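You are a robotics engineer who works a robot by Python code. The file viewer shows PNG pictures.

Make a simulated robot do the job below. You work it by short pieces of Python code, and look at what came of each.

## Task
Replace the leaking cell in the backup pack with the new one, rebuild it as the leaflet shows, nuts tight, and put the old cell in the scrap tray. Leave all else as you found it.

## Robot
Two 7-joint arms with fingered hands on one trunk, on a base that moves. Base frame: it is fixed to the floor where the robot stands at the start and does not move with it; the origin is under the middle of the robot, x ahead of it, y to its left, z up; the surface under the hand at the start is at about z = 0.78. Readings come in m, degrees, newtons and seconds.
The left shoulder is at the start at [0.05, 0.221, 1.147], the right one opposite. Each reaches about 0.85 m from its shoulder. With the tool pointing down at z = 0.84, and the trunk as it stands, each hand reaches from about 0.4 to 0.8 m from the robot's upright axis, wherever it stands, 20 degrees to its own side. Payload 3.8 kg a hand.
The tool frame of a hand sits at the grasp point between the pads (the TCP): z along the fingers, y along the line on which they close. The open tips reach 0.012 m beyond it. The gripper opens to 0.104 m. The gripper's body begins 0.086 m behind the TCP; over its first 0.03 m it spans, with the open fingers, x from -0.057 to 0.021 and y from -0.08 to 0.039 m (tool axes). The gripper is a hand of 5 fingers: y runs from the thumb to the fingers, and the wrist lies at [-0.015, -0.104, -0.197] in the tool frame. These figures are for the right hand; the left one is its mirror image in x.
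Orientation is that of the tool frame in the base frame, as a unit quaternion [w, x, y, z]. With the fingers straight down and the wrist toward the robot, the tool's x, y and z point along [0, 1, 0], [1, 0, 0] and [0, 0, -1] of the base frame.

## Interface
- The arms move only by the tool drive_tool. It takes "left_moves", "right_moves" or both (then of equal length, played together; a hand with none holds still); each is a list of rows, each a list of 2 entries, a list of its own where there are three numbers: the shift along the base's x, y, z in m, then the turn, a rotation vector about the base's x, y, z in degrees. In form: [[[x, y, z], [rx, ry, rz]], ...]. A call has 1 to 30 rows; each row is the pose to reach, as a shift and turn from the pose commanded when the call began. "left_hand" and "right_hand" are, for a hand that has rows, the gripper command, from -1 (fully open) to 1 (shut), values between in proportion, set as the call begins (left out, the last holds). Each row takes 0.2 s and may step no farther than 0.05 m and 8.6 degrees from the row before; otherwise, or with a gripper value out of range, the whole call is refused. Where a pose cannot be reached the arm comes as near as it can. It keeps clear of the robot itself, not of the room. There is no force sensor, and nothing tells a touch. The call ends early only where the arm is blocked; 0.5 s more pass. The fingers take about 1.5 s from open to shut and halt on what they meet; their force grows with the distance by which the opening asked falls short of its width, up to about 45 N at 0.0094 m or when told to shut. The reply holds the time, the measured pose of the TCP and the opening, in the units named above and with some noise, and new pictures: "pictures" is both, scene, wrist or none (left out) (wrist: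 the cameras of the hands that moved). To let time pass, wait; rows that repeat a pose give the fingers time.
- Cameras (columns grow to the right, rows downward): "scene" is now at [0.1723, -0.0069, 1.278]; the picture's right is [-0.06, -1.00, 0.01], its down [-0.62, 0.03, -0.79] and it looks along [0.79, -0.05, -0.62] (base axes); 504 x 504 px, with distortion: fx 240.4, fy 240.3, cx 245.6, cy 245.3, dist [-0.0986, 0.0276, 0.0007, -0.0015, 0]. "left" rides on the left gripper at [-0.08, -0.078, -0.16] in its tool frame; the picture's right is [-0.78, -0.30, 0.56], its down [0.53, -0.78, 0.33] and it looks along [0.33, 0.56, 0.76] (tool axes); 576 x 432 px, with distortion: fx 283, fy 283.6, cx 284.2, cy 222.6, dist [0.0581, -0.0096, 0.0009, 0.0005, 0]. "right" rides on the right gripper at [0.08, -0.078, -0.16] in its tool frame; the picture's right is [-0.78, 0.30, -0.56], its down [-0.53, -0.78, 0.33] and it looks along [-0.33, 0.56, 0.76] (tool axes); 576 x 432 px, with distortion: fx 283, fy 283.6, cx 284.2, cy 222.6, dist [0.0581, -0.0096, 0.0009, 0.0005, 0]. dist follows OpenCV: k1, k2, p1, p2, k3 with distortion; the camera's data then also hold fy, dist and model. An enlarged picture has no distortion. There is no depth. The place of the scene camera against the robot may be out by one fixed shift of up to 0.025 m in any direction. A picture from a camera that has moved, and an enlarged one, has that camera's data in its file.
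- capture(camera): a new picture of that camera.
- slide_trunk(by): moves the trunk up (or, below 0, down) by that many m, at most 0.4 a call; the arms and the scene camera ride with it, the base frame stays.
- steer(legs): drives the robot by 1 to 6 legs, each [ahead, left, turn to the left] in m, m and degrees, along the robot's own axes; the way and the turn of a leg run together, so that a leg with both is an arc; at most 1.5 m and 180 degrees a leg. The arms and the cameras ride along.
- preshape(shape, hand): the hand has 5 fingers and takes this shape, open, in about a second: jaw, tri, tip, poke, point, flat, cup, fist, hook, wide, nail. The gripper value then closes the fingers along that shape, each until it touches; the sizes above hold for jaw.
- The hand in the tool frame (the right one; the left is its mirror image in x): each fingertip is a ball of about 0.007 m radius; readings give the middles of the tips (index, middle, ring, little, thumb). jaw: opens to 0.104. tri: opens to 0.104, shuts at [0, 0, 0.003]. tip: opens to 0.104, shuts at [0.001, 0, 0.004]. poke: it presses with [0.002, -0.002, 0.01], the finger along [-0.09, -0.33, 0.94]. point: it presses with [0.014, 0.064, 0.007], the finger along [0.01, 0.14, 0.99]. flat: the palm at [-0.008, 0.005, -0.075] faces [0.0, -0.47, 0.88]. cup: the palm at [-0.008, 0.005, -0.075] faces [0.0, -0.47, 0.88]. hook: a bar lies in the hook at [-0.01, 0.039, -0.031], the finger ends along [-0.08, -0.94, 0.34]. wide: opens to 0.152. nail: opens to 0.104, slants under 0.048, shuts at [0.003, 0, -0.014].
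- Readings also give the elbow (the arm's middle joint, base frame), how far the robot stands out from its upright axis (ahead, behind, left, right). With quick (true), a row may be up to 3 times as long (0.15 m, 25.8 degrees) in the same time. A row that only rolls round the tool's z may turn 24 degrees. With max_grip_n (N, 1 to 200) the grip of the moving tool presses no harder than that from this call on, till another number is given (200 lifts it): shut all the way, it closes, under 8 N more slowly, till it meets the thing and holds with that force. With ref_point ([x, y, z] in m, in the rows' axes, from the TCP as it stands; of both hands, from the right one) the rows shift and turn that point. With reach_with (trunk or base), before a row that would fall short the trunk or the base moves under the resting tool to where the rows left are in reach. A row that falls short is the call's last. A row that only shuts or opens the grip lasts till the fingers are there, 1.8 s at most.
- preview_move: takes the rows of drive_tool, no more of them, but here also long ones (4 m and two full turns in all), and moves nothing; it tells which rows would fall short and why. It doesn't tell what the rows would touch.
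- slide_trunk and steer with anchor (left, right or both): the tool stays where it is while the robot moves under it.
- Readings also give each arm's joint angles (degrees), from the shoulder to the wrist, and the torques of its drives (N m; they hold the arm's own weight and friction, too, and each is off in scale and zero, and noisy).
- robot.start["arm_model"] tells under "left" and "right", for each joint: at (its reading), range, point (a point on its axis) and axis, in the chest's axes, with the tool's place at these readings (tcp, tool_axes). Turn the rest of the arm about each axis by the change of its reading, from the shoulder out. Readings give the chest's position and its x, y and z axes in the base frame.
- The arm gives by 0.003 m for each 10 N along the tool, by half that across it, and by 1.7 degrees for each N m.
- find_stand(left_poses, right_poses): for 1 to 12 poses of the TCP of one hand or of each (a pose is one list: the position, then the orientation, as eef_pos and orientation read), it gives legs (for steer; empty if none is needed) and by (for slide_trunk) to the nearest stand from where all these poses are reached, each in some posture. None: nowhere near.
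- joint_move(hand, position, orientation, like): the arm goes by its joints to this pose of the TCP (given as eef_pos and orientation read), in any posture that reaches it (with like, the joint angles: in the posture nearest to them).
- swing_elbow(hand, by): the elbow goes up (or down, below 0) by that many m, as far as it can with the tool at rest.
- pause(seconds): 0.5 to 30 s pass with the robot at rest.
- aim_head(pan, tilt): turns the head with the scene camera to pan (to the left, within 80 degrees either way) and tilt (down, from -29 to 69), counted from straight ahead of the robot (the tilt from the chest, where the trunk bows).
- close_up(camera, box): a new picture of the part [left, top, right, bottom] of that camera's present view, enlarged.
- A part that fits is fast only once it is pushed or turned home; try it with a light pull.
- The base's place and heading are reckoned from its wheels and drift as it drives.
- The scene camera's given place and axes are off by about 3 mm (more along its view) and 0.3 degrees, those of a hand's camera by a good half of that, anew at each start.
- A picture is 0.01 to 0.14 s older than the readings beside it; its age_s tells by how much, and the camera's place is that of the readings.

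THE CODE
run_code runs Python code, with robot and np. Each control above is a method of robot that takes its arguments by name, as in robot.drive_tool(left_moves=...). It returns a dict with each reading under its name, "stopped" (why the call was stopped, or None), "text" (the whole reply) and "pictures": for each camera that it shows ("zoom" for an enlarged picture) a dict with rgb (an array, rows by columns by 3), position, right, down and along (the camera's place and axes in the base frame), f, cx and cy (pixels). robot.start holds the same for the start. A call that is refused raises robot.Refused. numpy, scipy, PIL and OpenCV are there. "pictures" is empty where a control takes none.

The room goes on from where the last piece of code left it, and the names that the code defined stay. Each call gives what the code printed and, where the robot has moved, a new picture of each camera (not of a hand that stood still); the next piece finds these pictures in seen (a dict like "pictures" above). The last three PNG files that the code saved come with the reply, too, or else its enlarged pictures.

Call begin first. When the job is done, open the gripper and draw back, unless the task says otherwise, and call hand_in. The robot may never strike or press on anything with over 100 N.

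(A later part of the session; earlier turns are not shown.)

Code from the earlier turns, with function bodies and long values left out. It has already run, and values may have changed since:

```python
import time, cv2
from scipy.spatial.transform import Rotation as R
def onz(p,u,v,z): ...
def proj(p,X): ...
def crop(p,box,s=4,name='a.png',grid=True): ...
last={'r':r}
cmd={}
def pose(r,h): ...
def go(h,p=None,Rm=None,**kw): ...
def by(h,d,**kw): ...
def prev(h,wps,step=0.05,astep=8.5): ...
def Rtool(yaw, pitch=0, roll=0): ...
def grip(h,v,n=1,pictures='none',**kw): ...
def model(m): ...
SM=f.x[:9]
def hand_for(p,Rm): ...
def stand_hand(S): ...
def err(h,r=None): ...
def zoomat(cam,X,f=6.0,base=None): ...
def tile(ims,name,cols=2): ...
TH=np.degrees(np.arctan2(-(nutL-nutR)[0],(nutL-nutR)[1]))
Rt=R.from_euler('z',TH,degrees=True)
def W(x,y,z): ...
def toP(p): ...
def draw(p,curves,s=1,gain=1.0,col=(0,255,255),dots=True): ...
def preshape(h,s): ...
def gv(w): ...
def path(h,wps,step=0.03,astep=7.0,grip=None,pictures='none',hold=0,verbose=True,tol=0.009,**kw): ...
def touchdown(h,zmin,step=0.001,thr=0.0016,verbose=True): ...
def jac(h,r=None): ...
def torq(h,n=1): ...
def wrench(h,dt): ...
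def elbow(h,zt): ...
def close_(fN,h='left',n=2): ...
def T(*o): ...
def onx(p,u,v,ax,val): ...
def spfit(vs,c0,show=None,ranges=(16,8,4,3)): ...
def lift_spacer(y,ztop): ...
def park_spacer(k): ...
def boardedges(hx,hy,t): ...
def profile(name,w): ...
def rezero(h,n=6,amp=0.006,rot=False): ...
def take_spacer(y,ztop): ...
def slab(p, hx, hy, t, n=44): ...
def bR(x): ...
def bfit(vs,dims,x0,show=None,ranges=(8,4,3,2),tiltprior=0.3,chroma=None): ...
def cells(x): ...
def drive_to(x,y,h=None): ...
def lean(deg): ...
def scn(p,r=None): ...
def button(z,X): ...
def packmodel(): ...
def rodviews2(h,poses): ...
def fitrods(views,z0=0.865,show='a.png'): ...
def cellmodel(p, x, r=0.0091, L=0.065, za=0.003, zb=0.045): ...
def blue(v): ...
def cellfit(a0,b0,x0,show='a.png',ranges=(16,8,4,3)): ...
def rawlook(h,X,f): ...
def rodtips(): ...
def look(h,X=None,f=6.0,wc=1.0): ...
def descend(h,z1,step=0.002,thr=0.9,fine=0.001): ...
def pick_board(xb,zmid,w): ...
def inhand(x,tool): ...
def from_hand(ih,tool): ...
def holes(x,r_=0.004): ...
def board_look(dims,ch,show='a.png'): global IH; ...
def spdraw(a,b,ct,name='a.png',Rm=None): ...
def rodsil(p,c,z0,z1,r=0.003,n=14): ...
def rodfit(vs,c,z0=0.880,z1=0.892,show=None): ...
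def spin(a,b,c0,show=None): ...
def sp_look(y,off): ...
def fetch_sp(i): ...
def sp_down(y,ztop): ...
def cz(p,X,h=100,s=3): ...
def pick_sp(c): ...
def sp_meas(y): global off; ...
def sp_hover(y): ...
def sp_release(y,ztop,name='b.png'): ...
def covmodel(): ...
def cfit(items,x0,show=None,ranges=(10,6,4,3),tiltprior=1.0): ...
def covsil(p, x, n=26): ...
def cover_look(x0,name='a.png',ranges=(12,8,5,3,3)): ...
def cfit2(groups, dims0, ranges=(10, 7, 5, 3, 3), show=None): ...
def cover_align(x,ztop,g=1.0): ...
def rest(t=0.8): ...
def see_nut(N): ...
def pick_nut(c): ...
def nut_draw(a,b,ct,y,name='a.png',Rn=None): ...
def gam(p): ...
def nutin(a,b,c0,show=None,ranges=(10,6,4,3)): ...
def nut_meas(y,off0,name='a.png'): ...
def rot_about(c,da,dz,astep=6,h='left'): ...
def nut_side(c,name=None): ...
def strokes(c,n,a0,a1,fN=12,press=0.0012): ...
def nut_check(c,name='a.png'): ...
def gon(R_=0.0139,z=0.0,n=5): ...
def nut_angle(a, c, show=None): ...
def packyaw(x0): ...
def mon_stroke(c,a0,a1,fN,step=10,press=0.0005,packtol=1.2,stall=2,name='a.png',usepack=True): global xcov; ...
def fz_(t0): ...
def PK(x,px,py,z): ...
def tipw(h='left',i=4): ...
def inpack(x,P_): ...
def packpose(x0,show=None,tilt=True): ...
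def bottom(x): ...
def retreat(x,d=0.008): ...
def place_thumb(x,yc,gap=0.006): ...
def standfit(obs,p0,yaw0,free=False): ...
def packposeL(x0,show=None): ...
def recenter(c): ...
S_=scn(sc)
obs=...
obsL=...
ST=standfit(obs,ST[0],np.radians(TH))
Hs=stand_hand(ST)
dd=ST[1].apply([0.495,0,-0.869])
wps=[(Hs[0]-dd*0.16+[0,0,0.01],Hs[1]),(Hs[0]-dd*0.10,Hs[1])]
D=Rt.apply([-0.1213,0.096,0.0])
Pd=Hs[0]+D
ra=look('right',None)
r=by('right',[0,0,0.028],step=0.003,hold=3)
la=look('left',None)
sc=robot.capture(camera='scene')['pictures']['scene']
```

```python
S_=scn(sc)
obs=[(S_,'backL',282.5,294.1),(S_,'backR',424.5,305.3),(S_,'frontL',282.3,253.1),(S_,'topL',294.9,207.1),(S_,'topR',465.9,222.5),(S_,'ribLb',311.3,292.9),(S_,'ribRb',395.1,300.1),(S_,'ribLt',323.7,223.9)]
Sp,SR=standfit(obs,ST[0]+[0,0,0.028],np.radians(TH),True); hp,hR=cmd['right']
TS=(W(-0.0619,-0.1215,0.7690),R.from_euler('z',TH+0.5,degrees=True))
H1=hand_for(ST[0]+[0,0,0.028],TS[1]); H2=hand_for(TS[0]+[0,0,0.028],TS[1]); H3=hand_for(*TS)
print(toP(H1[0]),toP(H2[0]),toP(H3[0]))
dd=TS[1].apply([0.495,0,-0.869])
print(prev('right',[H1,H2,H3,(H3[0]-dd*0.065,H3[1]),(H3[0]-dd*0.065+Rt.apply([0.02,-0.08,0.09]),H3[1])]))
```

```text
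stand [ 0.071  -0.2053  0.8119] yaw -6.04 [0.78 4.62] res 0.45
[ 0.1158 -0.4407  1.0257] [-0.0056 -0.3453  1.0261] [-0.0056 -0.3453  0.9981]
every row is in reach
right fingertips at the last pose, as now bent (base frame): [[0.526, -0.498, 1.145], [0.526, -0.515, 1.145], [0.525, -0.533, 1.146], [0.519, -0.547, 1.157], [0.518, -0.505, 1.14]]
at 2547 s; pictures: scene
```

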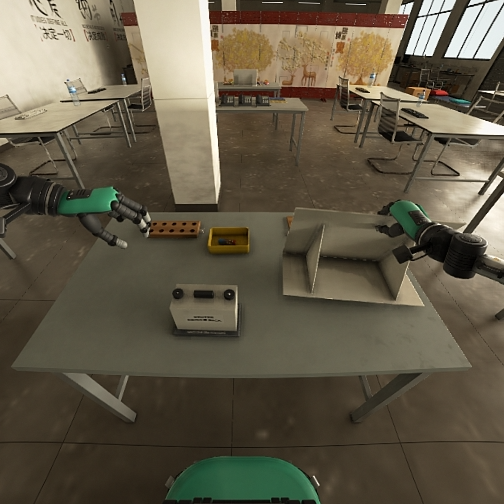

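```python
path('right',[H1],step=0.004,astep=1.0,hold=1)
path('right',[H2],step=0.007,astep=1.0,hold=3)
sc=robot.capture(camera='scene')['pictures']['scene']; S_=scn(sc)
pts=np.array([TS[0]+[0,0,0.028]+TS[1].apply(v) for v in model(SM).values()])
print(dict(zip(model(SM),np.round(proj(S_,pts),1).tolist())))
crop(sc,(230,210,450,370),5,'a.png')
```

```text
right at P [ 0.1142 -0.44    1.0263] err mm [-1.5  0.8  0.6] deg [0.1 0.1 0.2] w 0.0
right at P [-0.0063 -0.3445  1.0273] err mm [-0.7  0.9  1.2] deg [0.1 0.1 0.1] w 0.0
{'backL': [255.4, 337.9], 'backR': [410.8, 333.5], 'frontL': [253.5, 280.9], 'topL': [258.6, 253.3], 'topR': [458.3, 252.4], 'ribLb': [287.6, 333.0], 'ribRb': [380.2, 330.4], 'ribLt': [295.4, 263.2], 'ribRt': [403.3, 262.3]}
at 2555 s; pictures: scene, right, a.png
```

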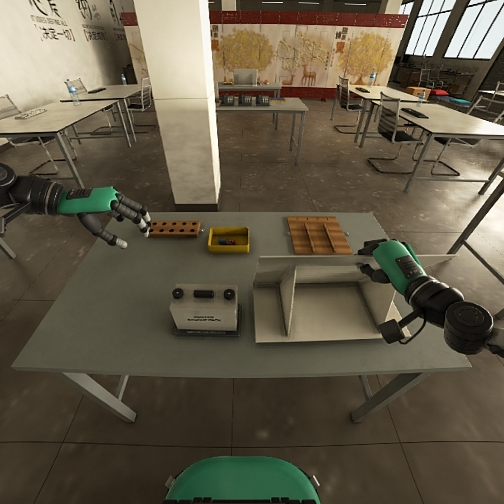

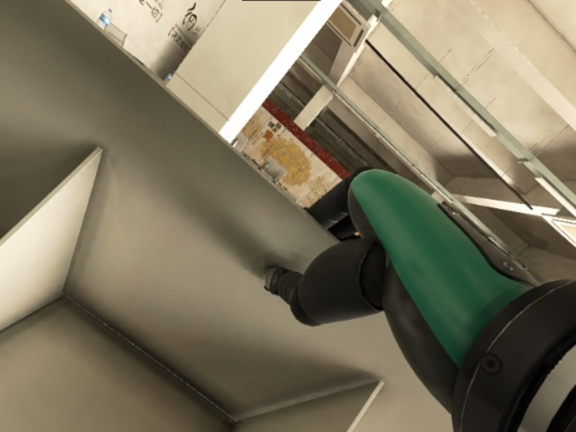

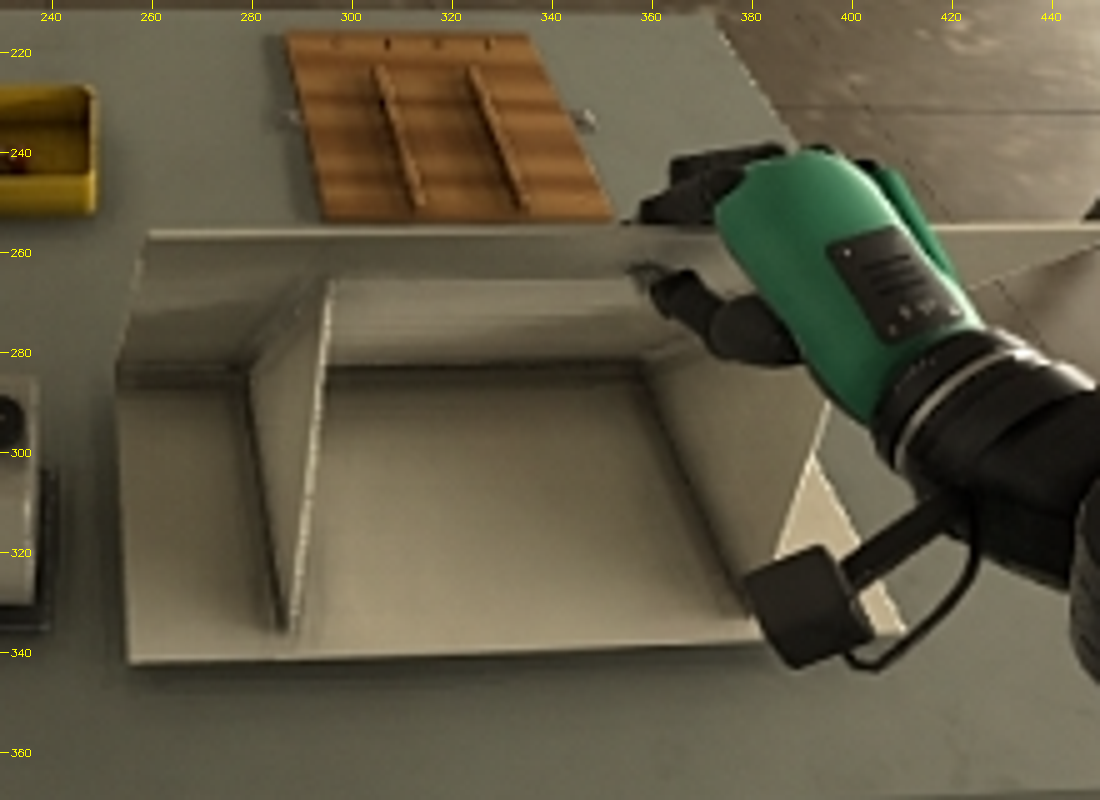

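```python
obs=[(S_,'backL',255.5,342.1),(S_,'backR',411.1,335.7),(S_,'frontL',252.5,285.1),(S_,'topL',259.5,256.1),(S_,'ribLb',286.5,336.3),(S_,'ribLt',295.7,265.9)]
Sp,SR=standfit(obs,TS[0]+[0,0,0.028],np.radians(TH),True); hp,hR=cmd['right']
H2=hand_for(TS[0]+[0,0,0.018],TS[1]); H3=hand_for(*TS); print(toP(H2[0]),toP(H3[0]))
assert np.linalg.norm(H2[0][:2]-hp[:2])<0.015
path('right',[(np.r_[H2[0][:2],1.018],H2[1])],step=0.002,astep=0.7,hold=1)
out=[]
while cmd['right'][0][2]>0.992:
    r=by('right',[0,0,-0.002],step=0.001,verbose=False); e=err('right'); out.append((round(cmd['right'][0][2]*1e3),round(e[2]*1e3,1),r['right_joint torques'][0]))
    if e[2]>0.0027: break
print(out)
la=look('left',W(0,-0.13,0.79),2.5); sc=robot.capture(camera='scene')['pictures']['scene']
crop(sc,(230,220,470,380),4,'a.png'); tile([la],'b.png',1)
```

```text
stand [-0.0731 -0.1211  0.7961] yaw 1.4 [0.5  1.21] res 1.23
[-0.0028 -0.3448  1.0202] [-0.0028 -0.3448  1.0022]
right at P [-0.0045 -0.3447  1.019 ] err mm [-1.7  0.2  1. ] deg [-0.  -0.2  0.1] w 0.0
[(1016, np.float64(1.8), 9.46), (1014, np.float64(0.9), 9.66), (1012, np.float64(1.2), 10.85), (1010, np.float64(0.6), 9.48), (1008, np.float64(1.3), 9.53), (1006, np.float64(1.9), 9.29), (1004, np.float64(1.4), 9.72), (1002, np.float64(1.5), 10.72), (1000, np.float64(2.0), 9.02), (998, np.float64(3.6), 5.65)]
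at 2564 s; pictures: scene, right, a.png, b.png
```

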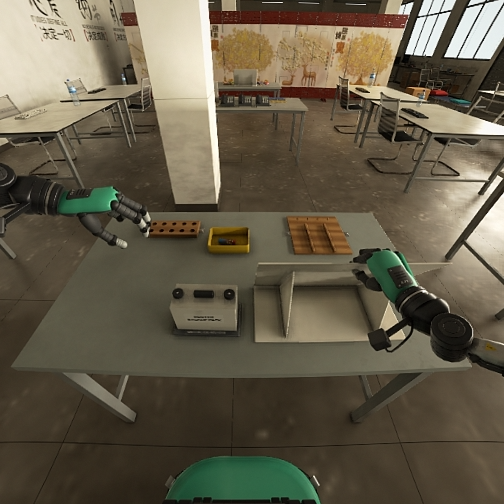

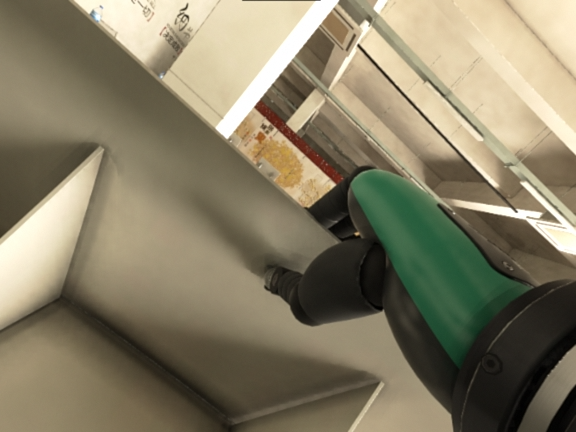

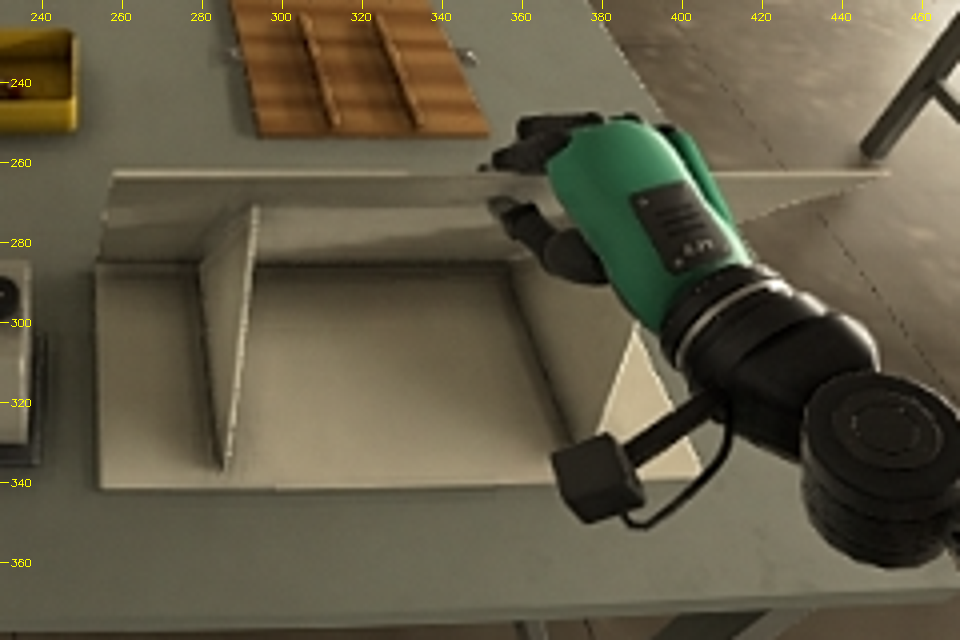

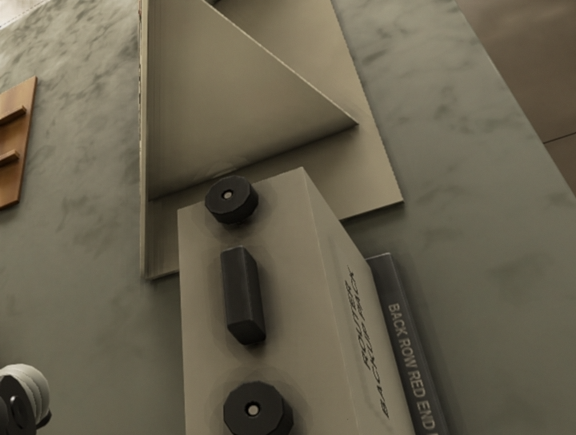

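```python
by('right',[0,0,0.002],step=0.001,verbose=False)
grip('right',0.6,3); grip('right',-0.8,5)
p0=cmd['right'][0]
go('right',p0-dd*0.068,step=0.005,hold=1)
r=last['r']; pp,Rr=pose(r,'right'); print([np.round(toP(pp+Rr.apply(t_)),3).tolist() for t_ in r['right_fingertips']]); print({k:np.round(toP(TS[0]+[0,0,0.011]+Rt.apply([-0.008,0,0])+TS[1].apply(v)),3).tolist() for k,v in model(SM).items() if k in('topL','topR','ribRt')})
print(prev('right',[(cmd['right'][0]+Rt.apply([0,-0.03,0.05]),None),(cmd['right'][0]+Rt.apply([0.02,-0.10,0.11]),None)]))
```

```text
right grip 0.6 w 0.0225 None
right grip -0.8 w 0.0947 None
right at P [-0.0366 -0.3449  1.0588] err mm [-0.1  0.2 -0.3] deg [-0.  -0.4  0.2] w 0.0947
[[0.002, -0.327, 1.094], [0.005, -0.343, 1.095], [0.007, -0.36, 1.099], [-0.003, -0.377, 1.112], [-0.071, -0.357, 1.018]]
{'topL': [-0.027, -0.121, 1.047], 'topR': [-0.024, -0.55, 1.047], 'ribRt': [0.006, -0.465, 0.986]}
every row is in reach
right fingertips at the last pose, as now bent (base frame): [[0.56, -0.51, 1.204], [0.562, -0.526, 1.206], [0.562, -0.543, 1.21], [0.552, -0.559, 1.222], [0.484, -0.534, 1.129]]
at 2573 s; pictures: scene, right
```

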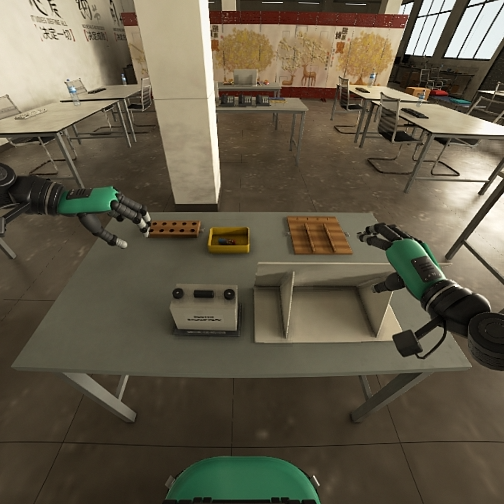

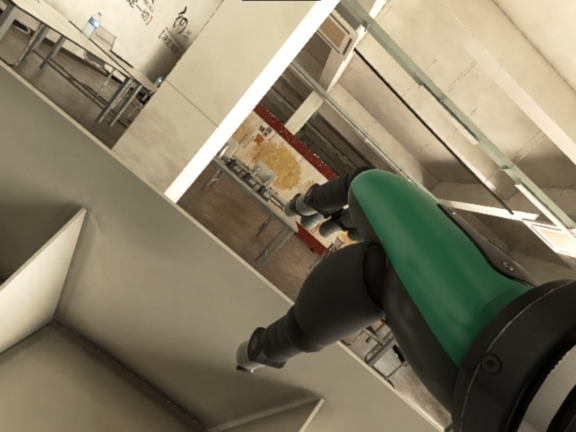

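```python
p0=cmd['right'][0]
path('right',[(p0+Rt.apply([0,-0.03,0.05]),None),(p0+Rt.apply([0.0,-0.07,0.085]),None),(p0+Rt.apply([0.03,-0.14,0.13]),None)],step=0.01,hold=1,grip=-1)
preshape('left','jaw')
go('left',W(0.02,0.28,1.14),Rtool(TH-20,10),grip=-1,hold=2)
sc=robot.capture(camera='scene')['pictures']['scene']; S_=scn(sc)
s0=robot.start['pictures']['scene']
tile([cv2.resize(s0['rgb'],None,fx=2,fy=2,interpolation=cv2.INTER_CUBIC),cv2.resize(sc['rgb'],None,fx=2,fy=2,interpolation=cv2.INTER_CUBIC)],'a.png')
```

```text
right at P [-0.0056 -0.4841  1.1891] err mm [0.9 0.9 0. ] deg [-0.1 -0.2  0.3] w 0.1011
left at P [0.0201 0.2821 1.1412] err mm [0.3 2.1 1.2] deg [-0.2  0.1 -0.1] w 0.095
at 2581 s; pictures: scene, right, left
```

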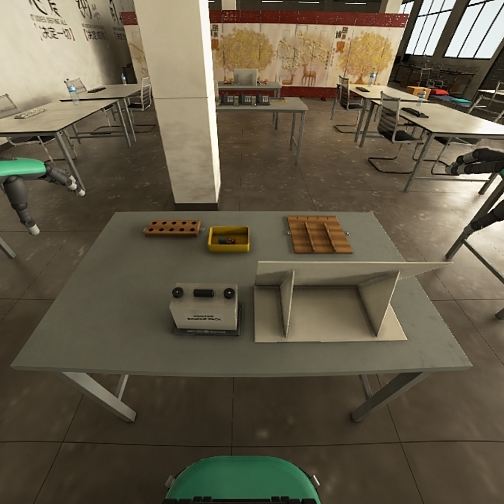

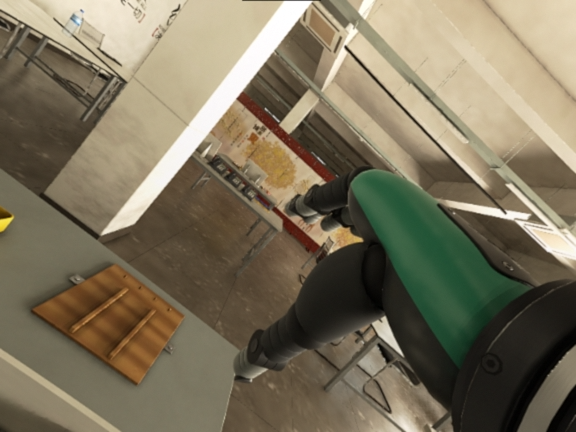

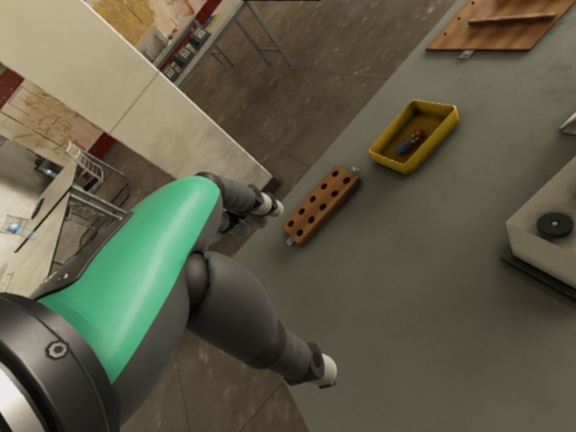

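```python
s0=robot.start['pictures']['scene']; print(s0['rgb'].shape,s0['position'])
crop(s0,(60,150,500,400),2,'s0.png')
crop(sc,(0,180,490,400),2,'s1.png')
z1=zoomat('scene',W(0.33,-0.05,0.79),6); z2=zoomat('scene',W(0,0.0,0.84),5)
tile([z1,z2],'s2.png')
```

```text
(504, 504, 3) [ 0.1723 -0.0069  1.278 ]
at 2583 s; pictures: s0.png, s1.png, s2.png
```

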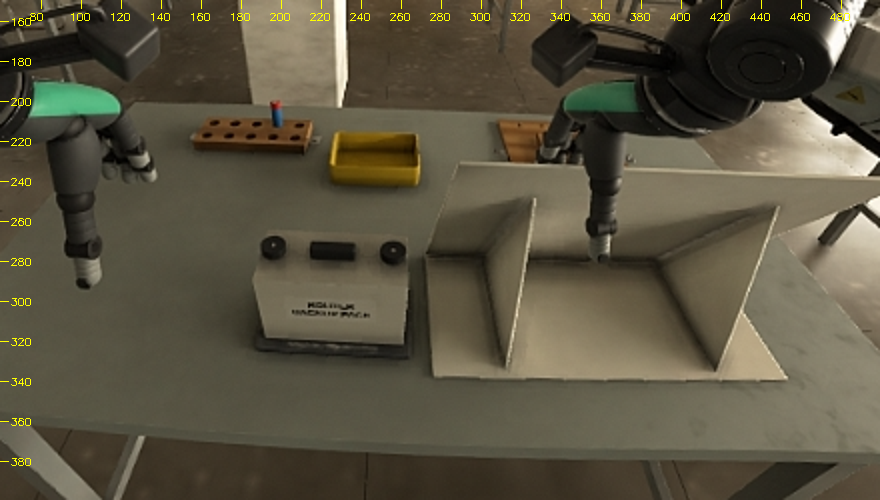

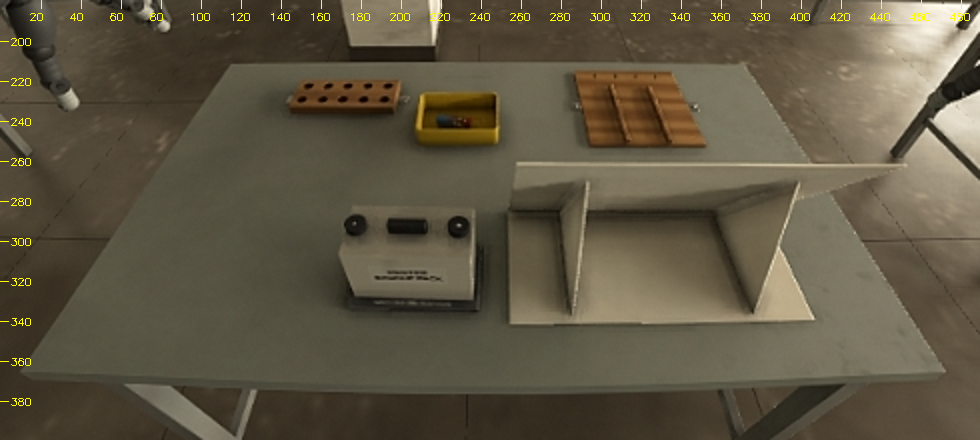

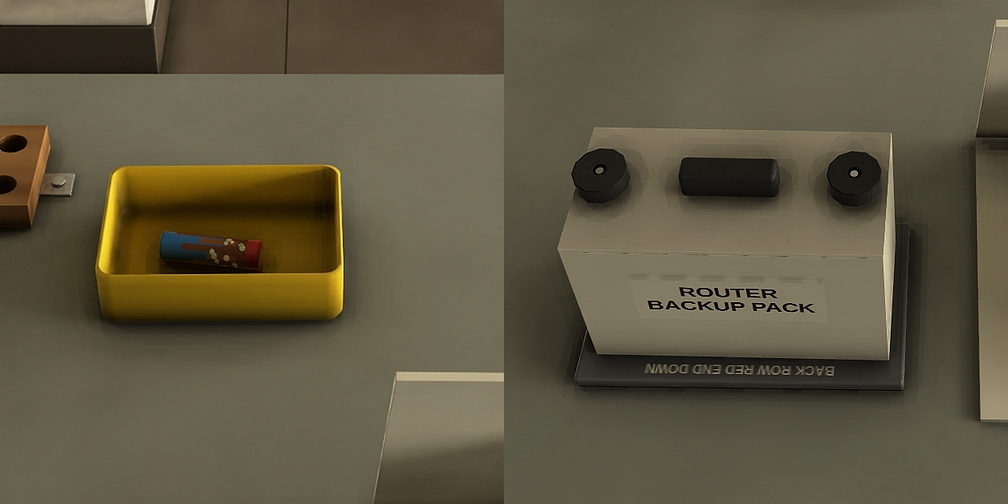

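```python
A_=scn(s0); B_=scn(sc)
refs=[((225.3,241.3),(208.3,251.3)),((269.3,242.8),(248.8,251.8)),((126.3,201.3),(115.8,211.8)),((155.8,224.3),(144.8,235.3)),((212.8,226.3),(198.8,235.3))]
objs={'stand backL':((276.3,337.8),(254.8,341.3)),'stand backR':((453.8,338.8),(407.3,339.3)),'stand frontL':((272.8,278.3),(253.8,285.3)),'pack nearL':((186.8,323.3),(171.3,333.8)),'pack nearR':((264.8,327.3),(239.8,334.3))}
g=lambda p,uv:onz(p,*uv,0.775)[:2]
Pa=np.array([g(A_,a_) for a_,b_ in refs]); Pb=np.array([g(B_,b_) for a_,b_ in refs])
t=(Pb-Pa).mean(0); print('references, shift mm',np.round((Pb-Pa)*1e3).tolist())
for k,(a_,b_) in objs.items(): print(k,np.round((g(B_,b_)-g(A_,a_)-t)*1e3),'raw',np.round((g(B_,b_)-g(A_,a_))*1e3))
print(last['r']['left_width'],last['r']['right_width'],toP(cmd['left'][0]),toP(cmd['right'][0]))
```

```text
references, shift mm [[22.0, -71.0], [23.0, -73.0], [8.0, -71.0], [18.0, -72.0], [25.0, -77.0]]
stand backL [  8. -17.] raw [ 28. -90.]
stand backR [ 10. -17.] raw [ 29. -89.]
stand frontL [ 12. -15.] raw [ 31. -88.]
pack nearL [-3.  3.] raw [ 16. -70.]
pack nearR [ 3. -1.] raw [ 22. -74.]
0.095 0.1011 [0.02 0.28 1.14] [-0.0065 -0.4851  1.1891]
at 2583 s; pictures: none, as the robot has not moved
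```

Request:
hand_in()

```text
Handed in.
```

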